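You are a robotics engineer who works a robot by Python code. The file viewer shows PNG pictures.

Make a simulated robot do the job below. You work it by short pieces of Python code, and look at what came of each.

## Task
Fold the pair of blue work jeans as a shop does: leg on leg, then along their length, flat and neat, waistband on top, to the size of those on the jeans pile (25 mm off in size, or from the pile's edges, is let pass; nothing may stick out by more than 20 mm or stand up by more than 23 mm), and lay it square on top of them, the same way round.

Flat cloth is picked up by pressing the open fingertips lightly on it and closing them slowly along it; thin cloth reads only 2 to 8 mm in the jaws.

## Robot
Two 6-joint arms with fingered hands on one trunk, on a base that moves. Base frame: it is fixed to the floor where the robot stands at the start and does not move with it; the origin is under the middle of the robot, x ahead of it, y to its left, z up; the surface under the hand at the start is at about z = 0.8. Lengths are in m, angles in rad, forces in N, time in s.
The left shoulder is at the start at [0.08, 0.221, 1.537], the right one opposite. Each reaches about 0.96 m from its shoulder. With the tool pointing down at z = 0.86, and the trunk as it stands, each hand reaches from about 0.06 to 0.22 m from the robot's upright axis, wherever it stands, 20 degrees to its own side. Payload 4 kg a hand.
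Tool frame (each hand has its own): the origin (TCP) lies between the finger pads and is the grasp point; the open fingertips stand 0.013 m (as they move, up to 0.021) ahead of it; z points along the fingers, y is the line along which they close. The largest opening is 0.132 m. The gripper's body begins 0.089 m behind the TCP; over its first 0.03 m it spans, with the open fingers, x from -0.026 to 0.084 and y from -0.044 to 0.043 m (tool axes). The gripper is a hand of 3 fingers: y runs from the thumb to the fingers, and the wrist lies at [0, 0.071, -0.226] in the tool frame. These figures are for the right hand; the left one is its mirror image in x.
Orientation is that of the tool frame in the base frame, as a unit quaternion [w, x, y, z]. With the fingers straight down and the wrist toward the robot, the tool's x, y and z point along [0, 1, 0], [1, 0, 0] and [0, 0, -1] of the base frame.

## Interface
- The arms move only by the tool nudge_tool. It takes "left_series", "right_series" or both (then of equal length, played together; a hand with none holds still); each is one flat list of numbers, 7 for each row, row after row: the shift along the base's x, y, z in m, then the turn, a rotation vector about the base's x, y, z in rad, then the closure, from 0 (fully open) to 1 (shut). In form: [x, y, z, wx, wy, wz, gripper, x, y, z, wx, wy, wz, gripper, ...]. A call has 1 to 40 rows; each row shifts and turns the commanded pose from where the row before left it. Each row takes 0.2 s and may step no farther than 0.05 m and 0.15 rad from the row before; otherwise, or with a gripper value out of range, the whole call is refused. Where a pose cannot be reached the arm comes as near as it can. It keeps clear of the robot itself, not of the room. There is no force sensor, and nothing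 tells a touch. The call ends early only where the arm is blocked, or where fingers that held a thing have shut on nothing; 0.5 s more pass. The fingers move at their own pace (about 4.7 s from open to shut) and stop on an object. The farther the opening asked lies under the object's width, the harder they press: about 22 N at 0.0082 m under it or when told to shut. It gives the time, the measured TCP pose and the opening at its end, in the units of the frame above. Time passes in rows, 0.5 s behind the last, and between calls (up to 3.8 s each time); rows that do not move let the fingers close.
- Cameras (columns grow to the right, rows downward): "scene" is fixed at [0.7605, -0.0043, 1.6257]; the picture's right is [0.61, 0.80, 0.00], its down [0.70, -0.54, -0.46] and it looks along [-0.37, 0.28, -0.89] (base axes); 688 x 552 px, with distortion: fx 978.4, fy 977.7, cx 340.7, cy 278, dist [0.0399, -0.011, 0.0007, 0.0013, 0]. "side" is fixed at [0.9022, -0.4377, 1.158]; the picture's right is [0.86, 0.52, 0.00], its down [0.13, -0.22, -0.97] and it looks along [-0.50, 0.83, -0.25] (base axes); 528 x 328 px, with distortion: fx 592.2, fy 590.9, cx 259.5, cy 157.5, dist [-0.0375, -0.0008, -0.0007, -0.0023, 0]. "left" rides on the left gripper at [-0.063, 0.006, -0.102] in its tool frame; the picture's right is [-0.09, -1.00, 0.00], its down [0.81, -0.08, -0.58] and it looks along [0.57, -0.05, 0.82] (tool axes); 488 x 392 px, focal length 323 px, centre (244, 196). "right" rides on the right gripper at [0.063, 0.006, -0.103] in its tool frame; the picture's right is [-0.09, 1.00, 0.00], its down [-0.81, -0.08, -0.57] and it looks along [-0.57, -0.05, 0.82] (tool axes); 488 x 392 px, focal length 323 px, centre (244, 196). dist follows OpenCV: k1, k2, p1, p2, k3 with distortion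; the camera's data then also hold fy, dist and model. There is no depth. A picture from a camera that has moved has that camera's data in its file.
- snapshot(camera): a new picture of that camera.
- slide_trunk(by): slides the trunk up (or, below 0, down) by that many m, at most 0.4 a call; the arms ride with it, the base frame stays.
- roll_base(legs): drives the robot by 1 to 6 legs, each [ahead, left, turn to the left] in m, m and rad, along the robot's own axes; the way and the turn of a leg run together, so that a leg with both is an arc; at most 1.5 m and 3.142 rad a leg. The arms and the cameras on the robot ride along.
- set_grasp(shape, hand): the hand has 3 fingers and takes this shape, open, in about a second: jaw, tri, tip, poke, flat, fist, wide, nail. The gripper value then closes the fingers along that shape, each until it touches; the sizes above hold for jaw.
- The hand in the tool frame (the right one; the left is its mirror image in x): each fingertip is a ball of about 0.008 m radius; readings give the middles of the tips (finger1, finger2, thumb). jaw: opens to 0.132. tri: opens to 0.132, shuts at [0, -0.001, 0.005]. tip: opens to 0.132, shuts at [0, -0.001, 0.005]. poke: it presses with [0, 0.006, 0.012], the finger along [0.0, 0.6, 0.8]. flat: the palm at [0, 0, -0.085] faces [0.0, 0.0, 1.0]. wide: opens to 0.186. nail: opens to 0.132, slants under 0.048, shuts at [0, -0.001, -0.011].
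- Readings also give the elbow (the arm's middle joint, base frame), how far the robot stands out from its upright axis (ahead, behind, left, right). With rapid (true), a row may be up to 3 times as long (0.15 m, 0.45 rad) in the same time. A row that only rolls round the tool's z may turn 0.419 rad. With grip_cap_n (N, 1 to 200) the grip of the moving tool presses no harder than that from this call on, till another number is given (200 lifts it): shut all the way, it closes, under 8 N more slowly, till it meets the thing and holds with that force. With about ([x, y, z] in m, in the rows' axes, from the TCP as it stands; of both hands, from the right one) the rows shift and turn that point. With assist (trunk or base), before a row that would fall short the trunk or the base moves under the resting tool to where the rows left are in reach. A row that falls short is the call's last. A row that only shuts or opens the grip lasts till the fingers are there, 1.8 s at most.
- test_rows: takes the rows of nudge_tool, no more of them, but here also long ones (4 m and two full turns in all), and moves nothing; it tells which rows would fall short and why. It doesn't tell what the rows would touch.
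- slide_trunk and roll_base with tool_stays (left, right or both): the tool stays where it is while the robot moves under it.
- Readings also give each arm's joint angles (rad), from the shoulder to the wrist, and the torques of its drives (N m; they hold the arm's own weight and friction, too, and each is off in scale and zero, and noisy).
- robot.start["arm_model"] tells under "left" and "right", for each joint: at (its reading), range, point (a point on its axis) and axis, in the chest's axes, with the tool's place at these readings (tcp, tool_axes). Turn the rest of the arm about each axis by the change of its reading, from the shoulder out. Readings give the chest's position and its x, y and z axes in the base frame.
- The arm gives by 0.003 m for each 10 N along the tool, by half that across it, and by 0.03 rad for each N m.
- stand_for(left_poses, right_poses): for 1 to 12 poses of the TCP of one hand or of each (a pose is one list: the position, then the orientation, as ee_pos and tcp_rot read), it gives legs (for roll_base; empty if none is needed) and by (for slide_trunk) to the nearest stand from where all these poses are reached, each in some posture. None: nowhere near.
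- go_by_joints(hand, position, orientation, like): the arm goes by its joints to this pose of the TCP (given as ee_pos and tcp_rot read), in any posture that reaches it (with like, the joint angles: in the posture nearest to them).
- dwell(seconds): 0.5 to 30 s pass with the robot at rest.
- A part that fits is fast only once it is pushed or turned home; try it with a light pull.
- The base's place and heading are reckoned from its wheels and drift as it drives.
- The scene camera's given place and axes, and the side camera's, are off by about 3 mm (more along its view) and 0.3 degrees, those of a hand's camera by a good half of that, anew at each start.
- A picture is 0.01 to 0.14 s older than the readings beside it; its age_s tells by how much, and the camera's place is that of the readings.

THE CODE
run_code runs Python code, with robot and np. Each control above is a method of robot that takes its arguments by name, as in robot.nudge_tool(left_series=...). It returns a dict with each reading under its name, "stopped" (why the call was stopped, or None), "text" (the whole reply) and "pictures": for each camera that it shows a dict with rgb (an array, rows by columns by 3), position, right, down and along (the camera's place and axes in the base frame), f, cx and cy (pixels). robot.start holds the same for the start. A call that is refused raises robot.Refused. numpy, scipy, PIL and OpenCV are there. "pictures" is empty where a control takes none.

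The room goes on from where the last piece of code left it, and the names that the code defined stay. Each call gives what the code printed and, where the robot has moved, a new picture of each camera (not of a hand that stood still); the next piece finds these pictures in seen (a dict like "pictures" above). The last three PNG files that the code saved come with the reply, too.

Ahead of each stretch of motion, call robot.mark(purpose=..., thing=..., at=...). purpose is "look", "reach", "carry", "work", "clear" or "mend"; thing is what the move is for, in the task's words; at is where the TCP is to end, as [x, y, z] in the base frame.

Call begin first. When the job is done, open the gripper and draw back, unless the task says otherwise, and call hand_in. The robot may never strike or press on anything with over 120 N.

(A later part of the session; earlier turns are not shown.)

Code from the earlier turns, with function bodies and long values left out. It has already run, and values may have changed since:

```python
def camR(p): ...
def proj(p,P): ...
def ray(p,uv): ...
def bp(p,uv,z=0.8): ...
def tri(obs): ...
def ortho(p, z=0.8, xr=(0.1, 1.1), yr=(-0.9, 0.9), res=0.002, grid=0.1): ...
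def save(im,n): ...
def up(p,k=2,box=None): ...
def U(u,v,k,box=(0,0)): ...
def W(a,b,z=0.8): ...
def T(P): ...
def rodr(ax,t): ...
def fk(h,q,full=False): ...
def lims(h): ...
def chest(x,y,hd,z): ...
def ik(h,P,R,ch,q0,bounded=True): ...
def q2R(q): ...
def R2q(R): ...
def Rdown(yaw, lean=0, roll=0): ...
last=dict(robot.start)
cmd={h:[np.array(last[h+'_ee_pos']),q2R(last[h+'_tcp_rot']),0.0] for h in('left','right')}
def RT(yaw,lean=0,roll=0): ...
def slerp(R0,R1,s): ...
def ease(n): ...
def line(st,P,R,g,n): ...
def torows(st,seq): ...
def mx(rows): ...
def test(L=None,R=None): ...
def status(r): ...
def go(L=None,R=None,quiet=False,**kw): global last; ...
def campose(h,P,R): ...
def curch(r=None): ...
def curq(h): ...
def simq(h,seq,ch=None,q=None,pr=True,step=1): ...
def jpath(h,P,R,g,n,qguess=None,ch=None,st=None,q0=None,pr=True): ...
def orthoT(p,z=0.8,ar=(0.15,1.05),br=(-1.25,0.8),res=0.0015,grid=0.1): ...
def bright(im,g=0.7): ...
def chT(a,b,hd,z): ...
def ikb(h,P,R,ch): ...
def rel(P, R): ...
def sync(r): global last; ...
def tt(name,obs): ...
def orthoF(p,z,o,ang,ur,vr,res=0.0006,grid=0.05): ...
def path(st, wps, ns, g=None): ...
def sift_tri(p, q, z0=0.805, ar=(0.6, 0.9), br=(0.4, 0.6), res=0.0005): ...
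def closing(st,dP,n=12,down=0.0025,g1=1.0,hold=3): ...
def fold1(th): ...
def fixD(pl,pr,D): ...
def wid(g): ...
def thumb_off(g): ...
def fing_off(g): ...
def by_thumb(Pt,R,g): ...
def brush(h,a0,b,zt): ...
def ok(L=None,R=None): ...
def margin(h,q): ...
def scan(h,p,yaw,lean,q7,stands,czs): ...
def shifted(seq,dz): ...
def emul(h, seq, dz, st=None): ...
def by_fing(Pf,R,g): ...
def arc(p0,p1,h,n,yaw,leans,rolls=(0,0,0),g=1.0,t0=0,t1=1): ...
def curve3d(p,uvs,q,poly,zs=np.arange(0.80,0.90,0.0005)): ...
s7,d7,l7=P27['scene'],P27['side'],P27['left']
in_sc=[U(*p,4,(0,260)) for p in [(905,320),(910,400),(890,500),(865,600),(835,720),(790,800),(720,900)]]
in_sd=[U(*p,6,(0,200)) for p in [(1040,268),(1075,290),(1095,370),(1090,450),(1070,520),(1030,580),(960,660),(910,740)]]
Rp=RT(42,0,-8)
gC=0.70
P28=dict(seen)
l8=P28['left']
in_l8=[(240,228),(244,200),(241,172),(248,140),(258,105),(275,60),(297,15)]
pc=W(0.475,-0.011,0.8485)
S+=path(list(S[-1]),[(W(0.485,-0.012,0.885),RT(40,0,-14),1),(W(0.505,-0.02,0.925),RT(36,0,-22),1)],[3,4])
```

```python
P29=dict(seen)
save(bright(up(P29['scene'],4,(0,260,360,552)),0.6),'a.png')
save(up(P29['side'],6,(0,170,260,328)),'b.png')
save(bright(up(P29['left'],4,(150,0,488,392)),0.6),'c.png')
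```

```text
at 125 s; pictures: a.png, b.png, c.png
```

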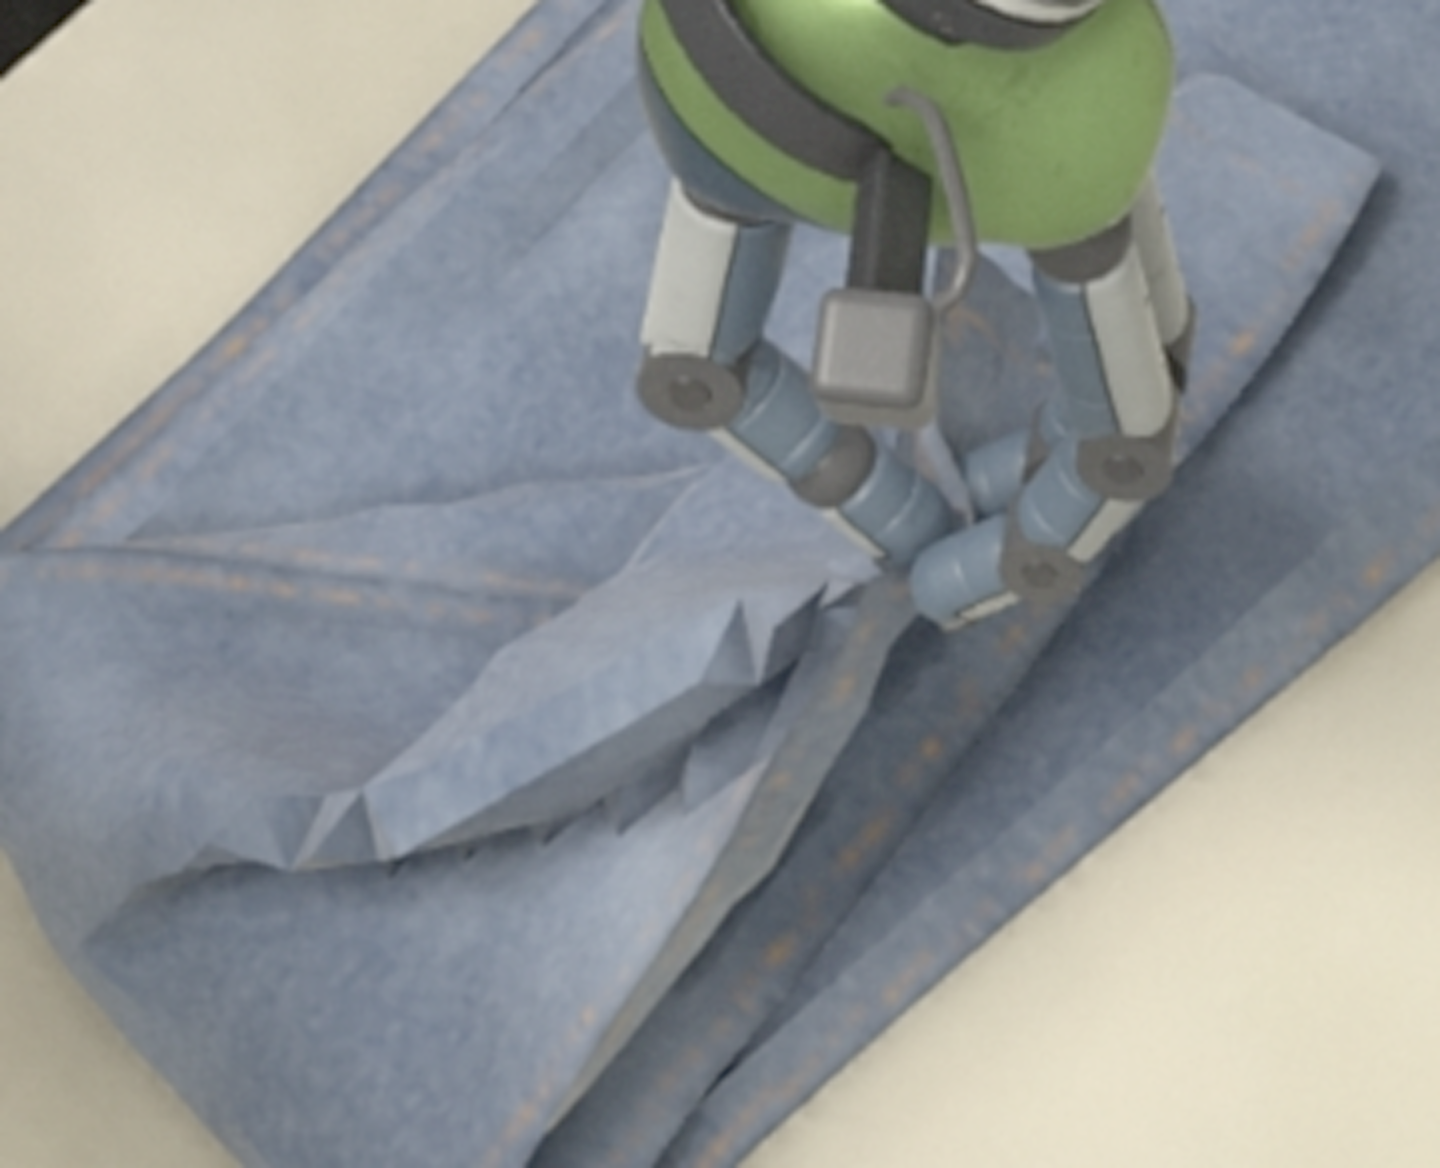

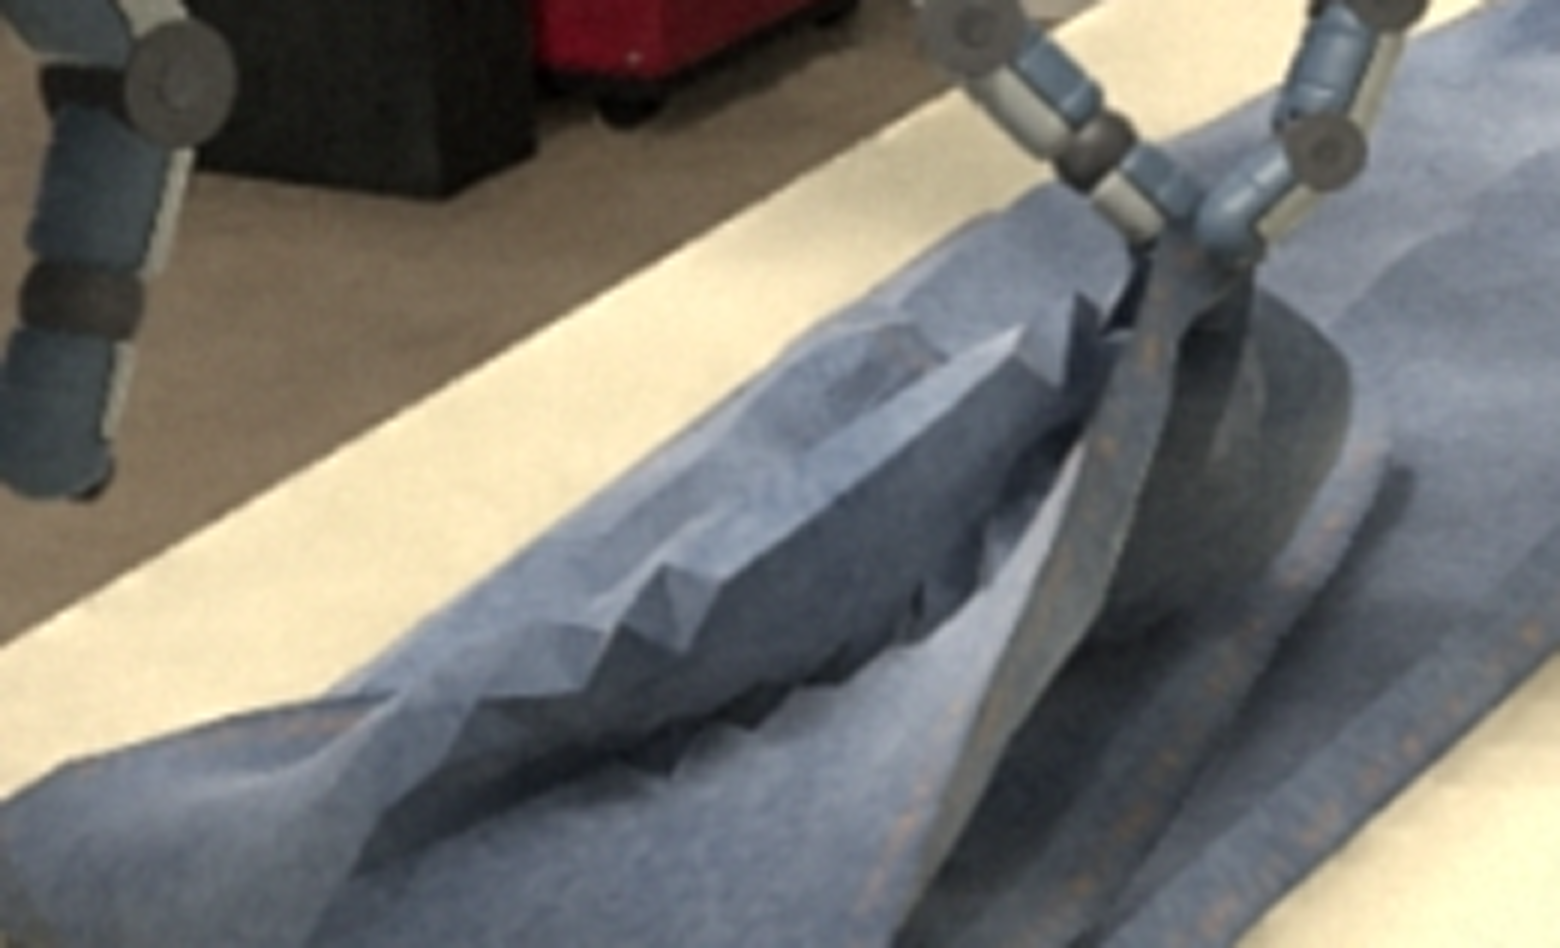

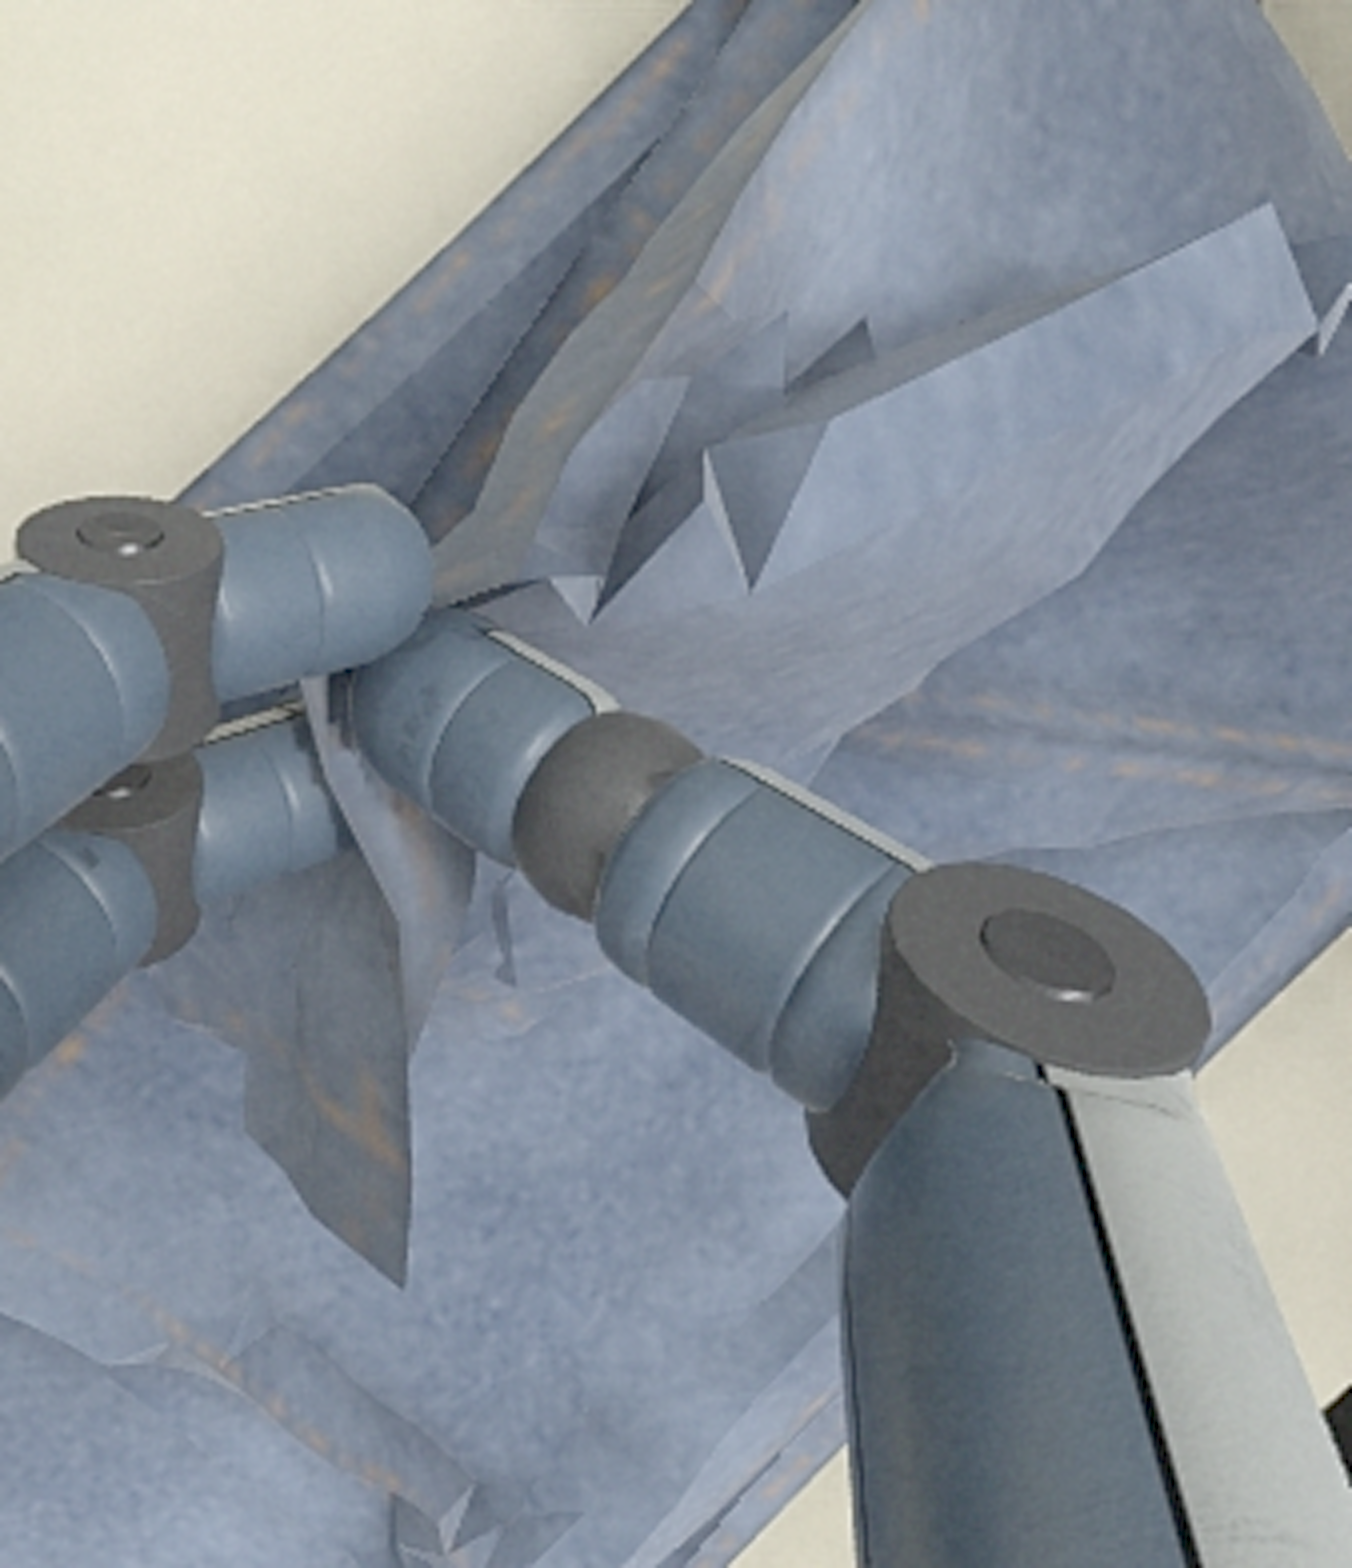

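```python
def spheres(h,P,R,g):
    s=1 if h=='right' else -1; w=wid(g)/2
    pts=[([0,0,-0.12],0.05),([0,0.03,-0.17],0.05),([0,0.071,-0.226],0.065),([s*0.066,0.006,-0.106],0.022),([-s*0.05,0,-0.13],0.02),
         ([0.012,w+0.04,-0.04],0.012),([-0.012,w+0.04,-0.04],0.012),([0,-w-0.045,-0.035],0.012),([0,w+0.008,0.004],0.02),([0,-w-0.008,0.004],0.009)]
    return [(P+R@np.array(p),r) for p,r in pts]
def clear(l,r): return min(np.linalg.norm(p-q)-a-b for p,a in spheres('left',*l) for q,b in spheres('right',*r))
s9,d9,l9=P29['scene'],P29['side'],P29['left']
o_sc=[U(*p,4,(0,260)) for p in [(150,555),(300,573),(430,595),(540,610)]]
print(curve3d(s9,o_sc,l9,[U(*p,4,(150,0)) for p in [(1352,775),(1200,752),(1000,728),(880,715)]]))
Rr=RT(308,0,32); gR=0.68; pr=W(0.405,-0.075,0.842)
hov=(pr-Rr[:,2]*0.0+[0,0,0.04],Rr,gR)
S=path(cmd['right'],[(W(0.39,-0.17,0.925),RT(285,2,20),gR),hov],[6,6])
print([round(clear(cmd['left'],s),3) for s in S+[(pr,Rr,gR)]]); simq('right',S+[(pr,Rr,gR)],step=4)
ok(None,S)
```

```text
[[ 0.3512 -0.1072  0.835   8.4278  0.011 ]
 [ 0.3903 -0.0918  0.8605  0.0964  0.0055]
 [ 0.4112 -0.077   0.8535  0.1265  0.0065]
 [ 0.4294 -0.0641  0.8495  0.1159  0.0065]]
[np.float64(0.132), np.float64(0.121), np.float64(0.113), np.float64(0.107), np.float64(0.103), np.float64(0.099), np.float64(0.095), np.float64(0.092), np.float64(0.082), np.float64(0.071), np.float64(0.06), np.float64(0.05), np.float64(0.035)]
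0 [ 0.23 -0.08  1.94  0.65 -1.77  1.58] 0.0000
4 [ 0.12 -0.2   1.96  0.72 -1.68  1.26] 0.0000
8 [ 0.02 -0.19  1.84  0.8  -1.62  0.97] 0.0000
12 [-0.06 -0.12  1.55  0.86 -1.51  0.66] 0.0000
R 12 (np.float64(0.0189), np.float64(0.092))
every row is in reach
at 125 s; pictures: scene, side
```

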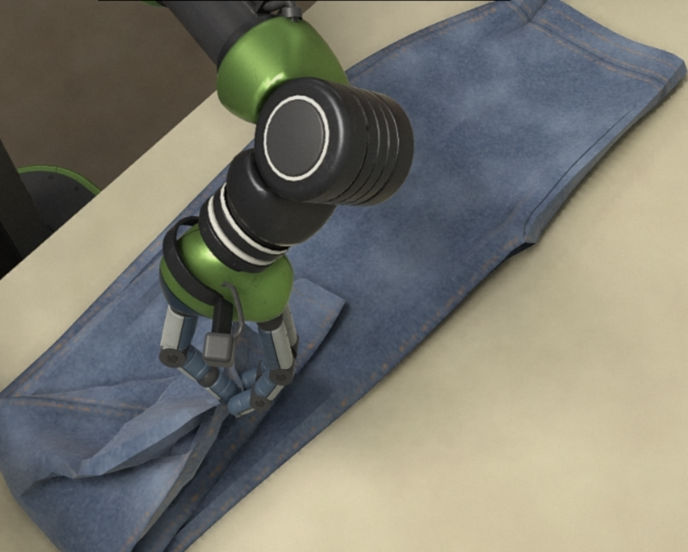

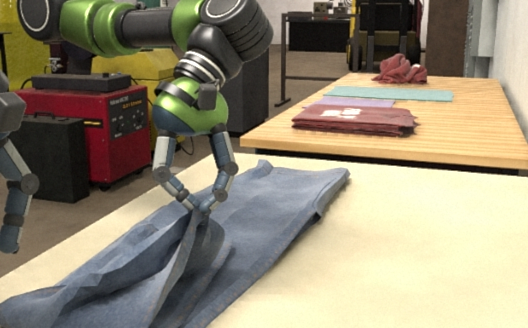

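```python
robot.mark(purpose='mend',thing='twisted leg: its outer seam',at=list(pr))
r=go(R=S)
```

```text
t 127.9 stopped None base [-0.0461, -0.0083, 0.214] chest [-0.0433, -0.0097, 1.4993]
left abz [ 0.5046 -0.0195  0.9257] err [-0.0004  0.0005  0.0007] rot [-0.005  0.     0.002] w 0.0054 q [-0.262, 0.311, 0.0, 1.318, 0.777, -1.791, 0.864] 
   tq [-0.4, 13.46, -0.03, 6.7, 0.53, -0.1, -0.25] tips [[-0.0119, 0.0054, 0.0035], [0.012, 0.0069, 0.0039], [0.0, -0.0051, 0.0006]]
right abz [ 0.4052 -0.0741  0.8821] err [0.0002 0.0009 0.0001] rot [ 0.    -0.001 -0.001] w 0.0432 q [-0.056, -0.155, 0.0, 1.693, 0.864, -1.581, 0.744] 
   tq [0.09, 9.9, -0.48, 7.45, 0.47, 0.07, -0.11] tips [[0.0119, 0.029, 0.0048], [-0.0124, 0.03, 0.0047], [-0.0001, -0.03, 0.0041]]
at 128 s; pictures: scene, right, side
```

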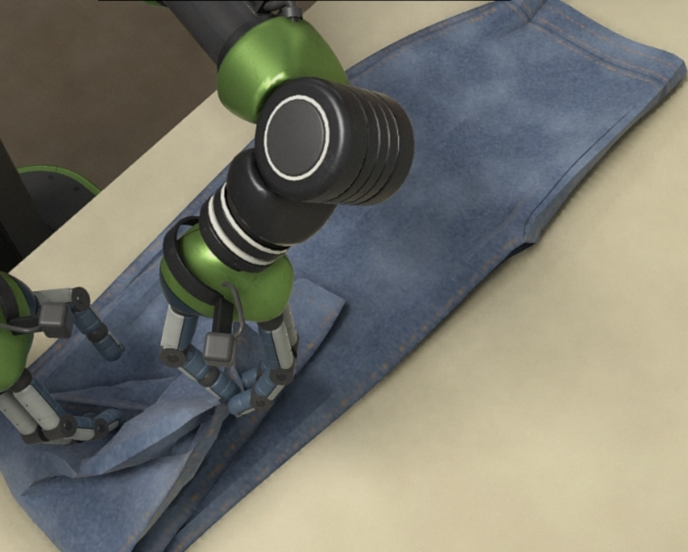

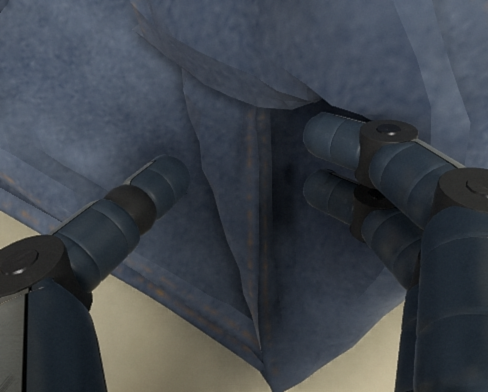

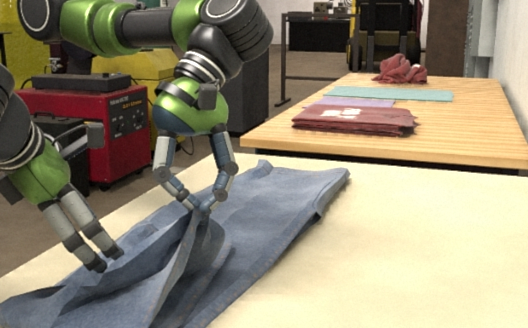

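```python
P30=dict(seen); r0_=P30['right']
save(bright(up(r0_,4,(110,0,420,392)),0.55),'a.png')
sm=[(257,115),(258,150),(259,200),(260,260),(261,320)]
print(curve3d(r0_,sm,l9,[U(*p,4,(150,0)) for p in [(1352,775),(1200,752),(1000,728),(880,715)]]))
print(curve3d(r0_,[(184,75),(198,130),(200,165),(222,230),(245,310)],l9,[U(*p,4,(150,0)) for p in [(1352,810),(1200,828),(1100,842),(1040,848),(900,853),(700,870)]]))
```

```text
[[ 0.4317 -0.0616  0.8465  0.5832  0.0065]
 [ 0.4183 -0.0711  0.846   0.1129  0.0115]
 [ 0.3988 -0.0847  0.848   0.0622  0.011 ]
 [ 0.3768 -0.0999  0.8565  0.0468  0.012 ]
 [ 0.3331 -0.1297  0.8     9.7856  0.009 ]]
[[ 0.4295 -0.0195  0.8395  9.1636  0.01  ]
 [ 0.4112 -0.0329  0.8095  0.1623  0.011 ]
 [ 0.3939 -0.0434  0.8     2.1578  0.0055]
 [ 0.3719 -0.0777  0.823   0.0967  0.008 ]
 [ 0.3392 -0.1145  0.8175  3.5178  0.0105]]
at 128 s; pictures: a.png
```

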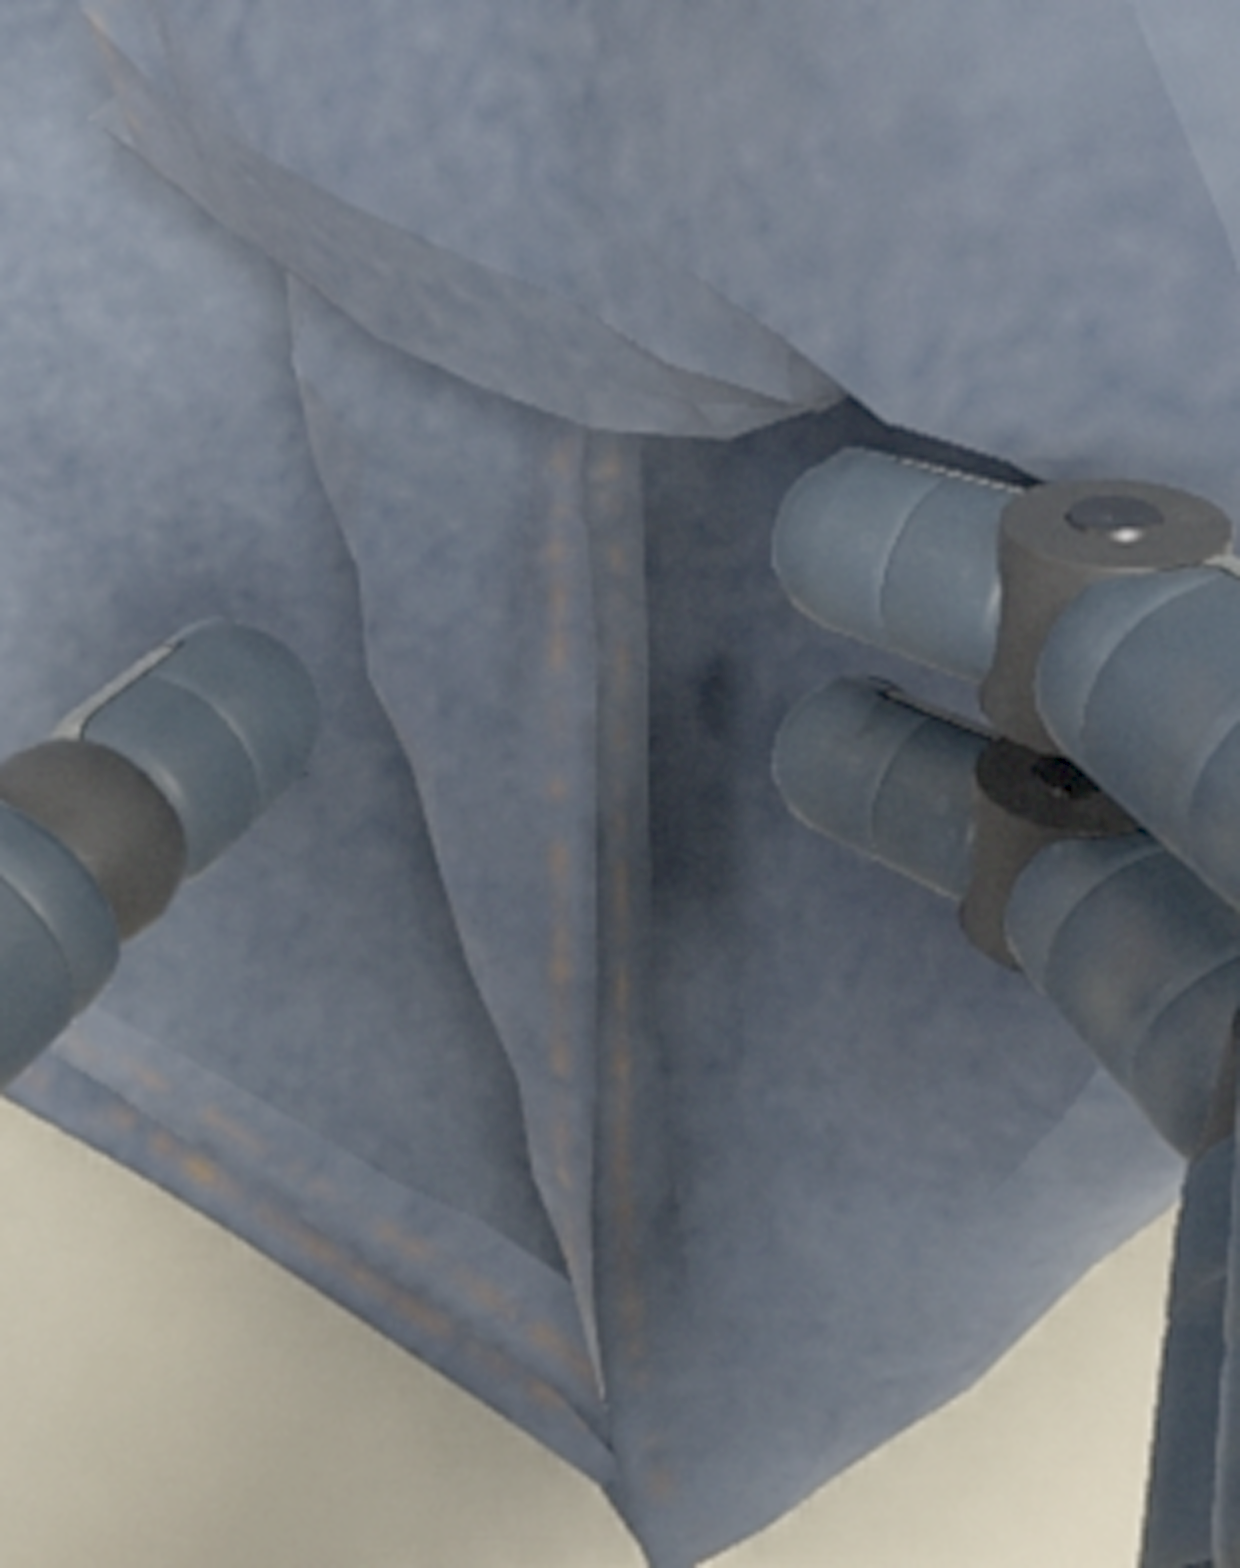

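```python
Rr=RT(308,0,24); pr=W(0.411,-0.0745,0.841)
S=path(cmd['right'],[(pr+[0,0,0.012],Rr,gR),(pr,Rr,gR)],[3,2])
S+=closing(list(S[-1]),np.zeros(3),n=8,down=0.0,hold=3)
print(min(clear(cmd['left'],s) for s in S))
S2=path(list(S[-1]),[(W(0.39,-0.075,0.865),RT(315,0,22),1),(W(0.355,-0.06,0.878),RT(325,0,20),1),(W(0.33,-0.05,0.878),RT(332,0,18),1)],[3,3,3])
simq('right',S+S2,step=6)
if ok(None,S+S2): r=go(R=S+S2,grip_cap_n=200)
```

```text
0.012850980711094619
0 [-0.07 -0.11  1.64  0.84 -1.59  0.78] 0.0000
6 [-0.1  -0.05  1.52  0.79 -1.58  0.81] 0.0000
12 [-0.1  -0.05  1.52  0.79 -1.58  0.81] 0.0000
18 [-0.1  -0.06  1.59  0.77 -1.69  0.81] 0.0000
24 [-0.21 -0.11  1.71  0.71 -1.91  0.76] 0.0000
25 [-0.23 -0.11  1.71  0.7  -1.93  0.75] 0.0000
R 26 (np.float64(0.0149), np.float64(0.059))
every row is in reach
t 133.2 stopped stopped in row 21 (right hand): the held thing left the tool; the commanded pose is now the measured one base [-0.0461, -0.0083, 0.214] chest [-0.0435, -0.0097, 1.4993]
left abz [ 0.5044 -0.0195  0.9258] err [-0.0006  0.0005  0.0008] rot [-0.005  0.     0.002] w 0.0054 q [-0.262, 0.309, 0.0, 1.319, 0.777, -1.791, 0.864] 
   tq [-0.47, 14.13, -0.12, 6.49, 0.49, -0.11, -0.21] tips [[-0.0119, 0.0054, 0.0035], [0.012, 0.0069, 0.0039], [0.0, -0.0051, 0.0006]]
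right abz [ 0.3891 -0.0743  0.8648] err [ 0.0591 -0.0243 -0.0132] rot [ 0.065 -0.029 -0.295] w 0.0 q [-0.108, -0.084, 0.0, 1.627, 0.759, -1.73, 0.801] 
   tq [-1.15, 11.07, 0.14, 7.3, 0.38, -0.14, -0.12] tips [[0.0124, 0.0005, 0.005], [-0.012, 0.0009, 0.005], [-0.0001, -0.0012, 0.0031]]
t: 133.2
left_ee_pos: [0.497, 0.0884, 0.9258]
left_tcp_rot: [0.179, 0.348, 0.917, -0.07]
left_grip_width: 0.0054
left_shape: jaw
left_fingertips: [[-0.0119, 0.0054, 0.0035], [0.012, 0.0069, 0.0039], [0.0, -0.0051, 0.0006]]
left_joint angles: [-0.262, 0.309, 0.0, 1.319, 0.777, -1.791, 0.864]
left_joint torques: [-0.47, 14.13, -0.12, 6.49, 0.49, -0.11, -0.21]
left_elbow: [0.135, 0.215, 1.154]
right_ee_pos: [0.396, 0.0103, 0.8648]
right_tcp_rot: [-0.092, 0.861, 0.471, 0.168]
right_grip_width: 0.0
right_shape: jaw
right_fingertips: [[0.0124, 0.0005, 0.005], [-0.012, 0.0009, 0.005], [-0.0001, -0.0012, 0.0031]]
right_joint angles: [-0.108, -0.084, 0.0, 1.627, 0.759, -1.73, 0.801]
right_joint torques: [-1.15, 11.07, 0.14, 7.3, 0.38, -0.14, -0.12]
right_elbow: [0.084, -0.207, 1.123]
right joints allow a turn about the tool's z of: [1.92, -4.014]
trunk travel left (down, up): [-0.752, 0.088]
robot x, y, heading: [-0.0461, -0.0083, 0.214]
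stands out: [0.62, 0.29, 0.31, 0.3]
chest position: [-0.0435, -0.0097, 1.4993]
chest axes: [[0.9775, 0.2109, -0.002], [-0.2109, 0.9775, 0.0002], [0.002, 0.0002, 1.0]]
stopped in row 21 (right hand): the held thing left the tool; the commanded pose is now the measured one
at 133 s; pictures: scene, right, side
```

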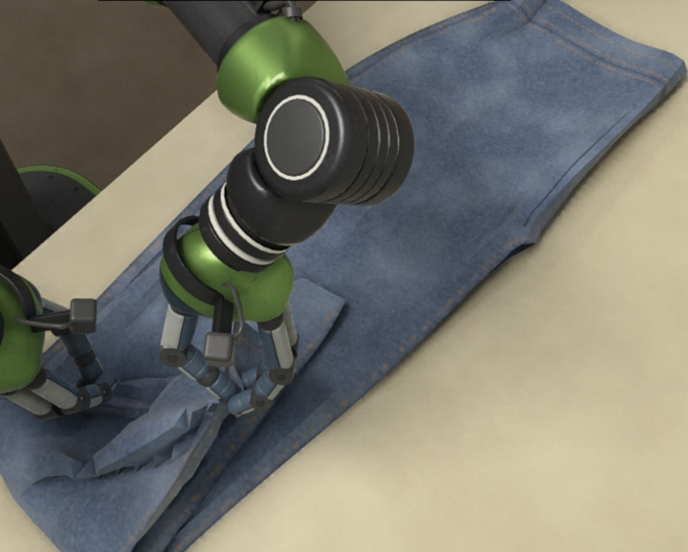

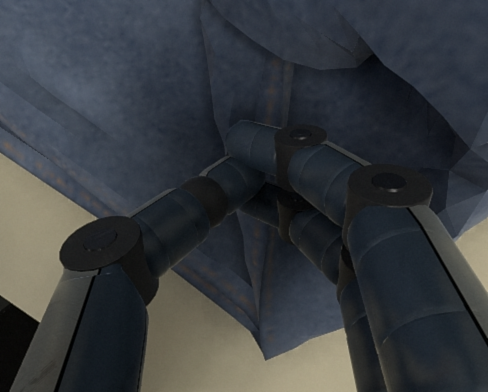

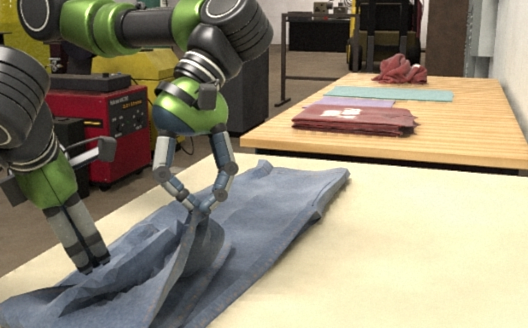

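```python
P31={k:v for k,v in seen.items()}
print(seen.keys())
cmd['right']=[np.array(last['right_ee_pos']),q2R(last['right_tcp_rot']),cmd['right'][2]]
for h in ('left','right'):
    print(h,np.round(T(cmd[h][0]),4),cmd[h][2])
import inspect
```

```text
dict_keys(['scene', 'right', 'left', 'side'])
left [ 0.505 -0.02   0.925] 1.0
right [ 0.3891 -0.0743  0.8648] 1.0
at 133 s; pictures: none, as the robot has not moved
```

```python
save(up(P31['scene'],2),'s.png'); save(up(P31['side'],2),'d.png')
save(np.hstack([up(P31['left'],2),up(P31['right'],2)]),'h.png')
```

```text
at 133 s; pictures: s.png, d.png, h.png
```

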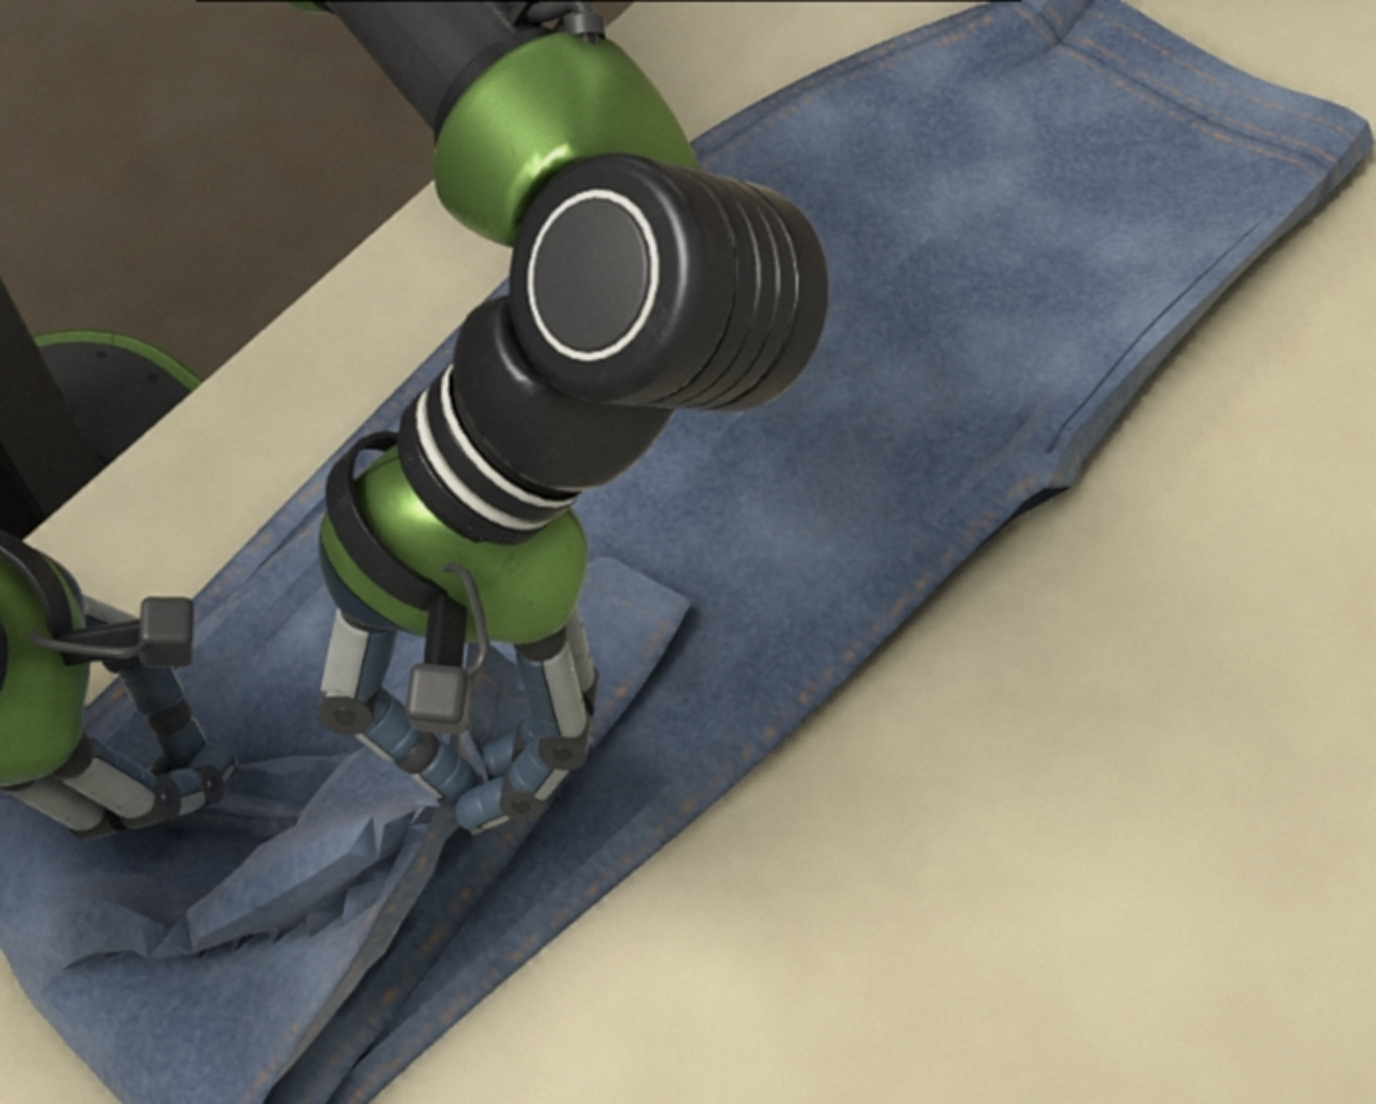

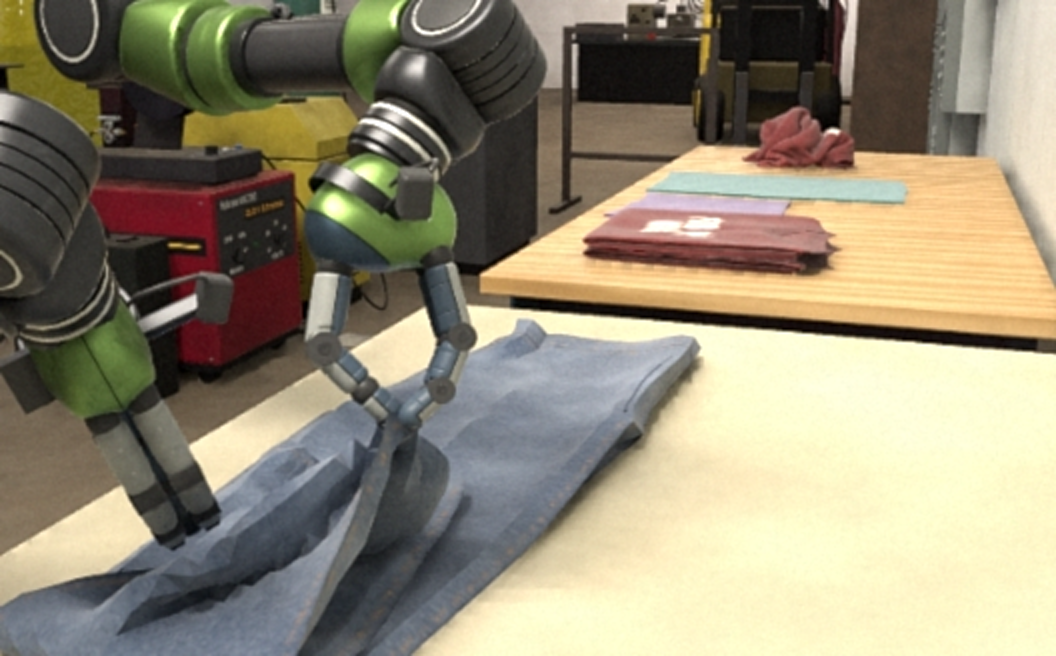

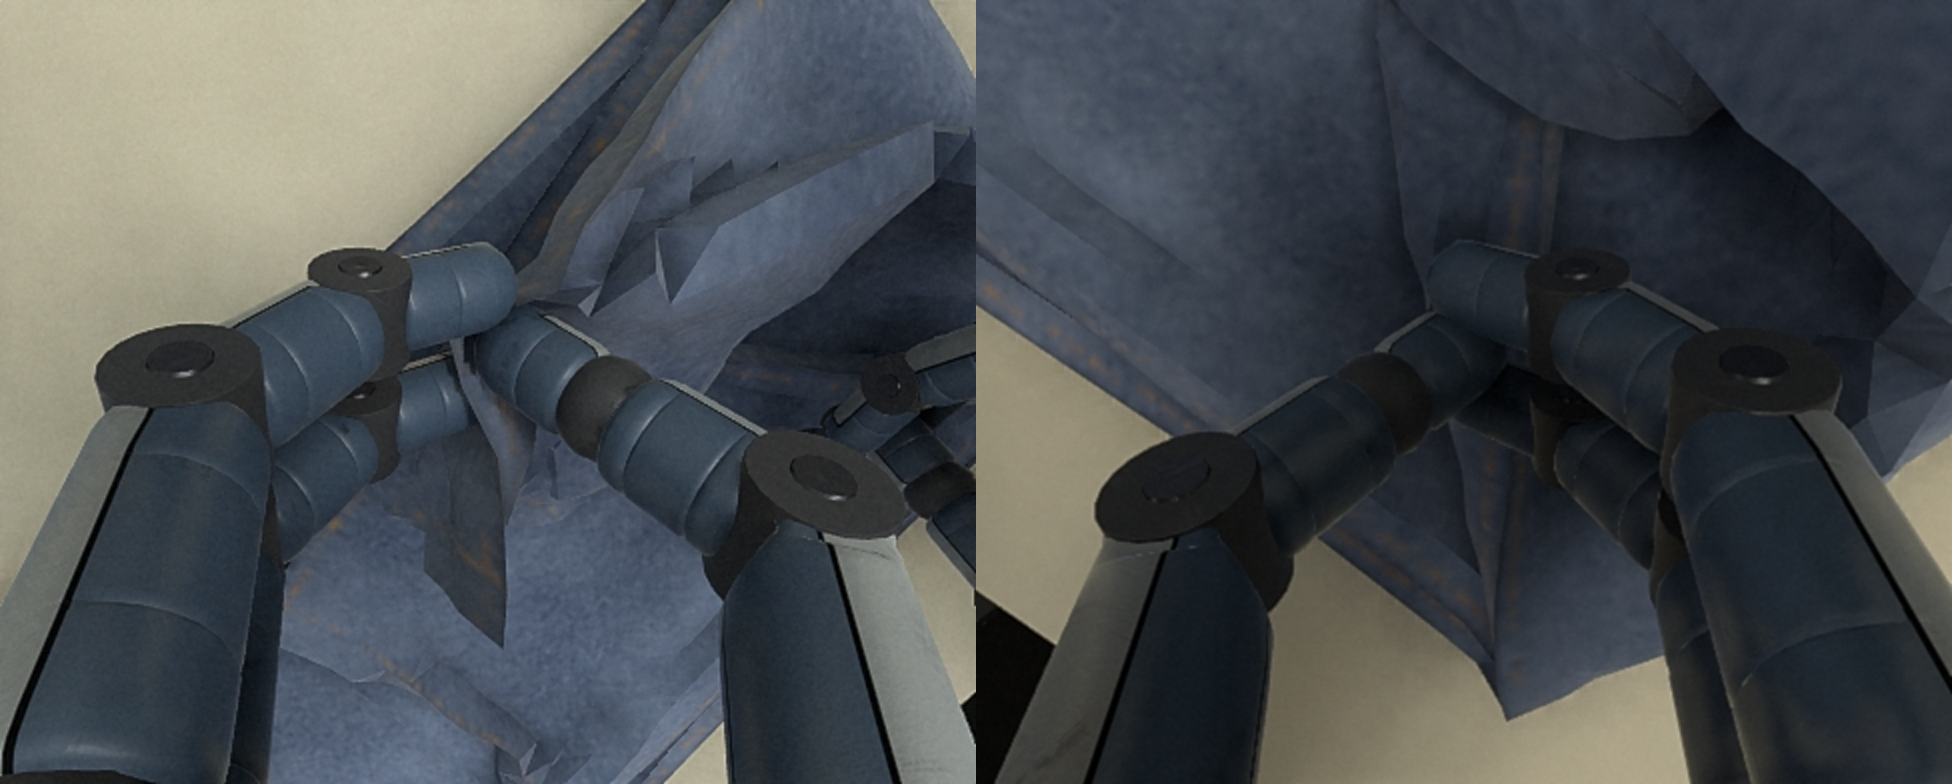

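```python
a=bright(up(P31['right'],3,(120,0,440,250))); b=bright(up(P30['right'],3,(120,0,440,250)))
save(np.hstack([a,b]),'r.png')
save(bright(up(P31['scene'],5,(0,330,260,520))),'s.png')
save(bright(up(P31['left'],4,(260,20,488,280))),'l.png')
```

```text
at 133 s; pictures: r.png, s.png, l.png
```

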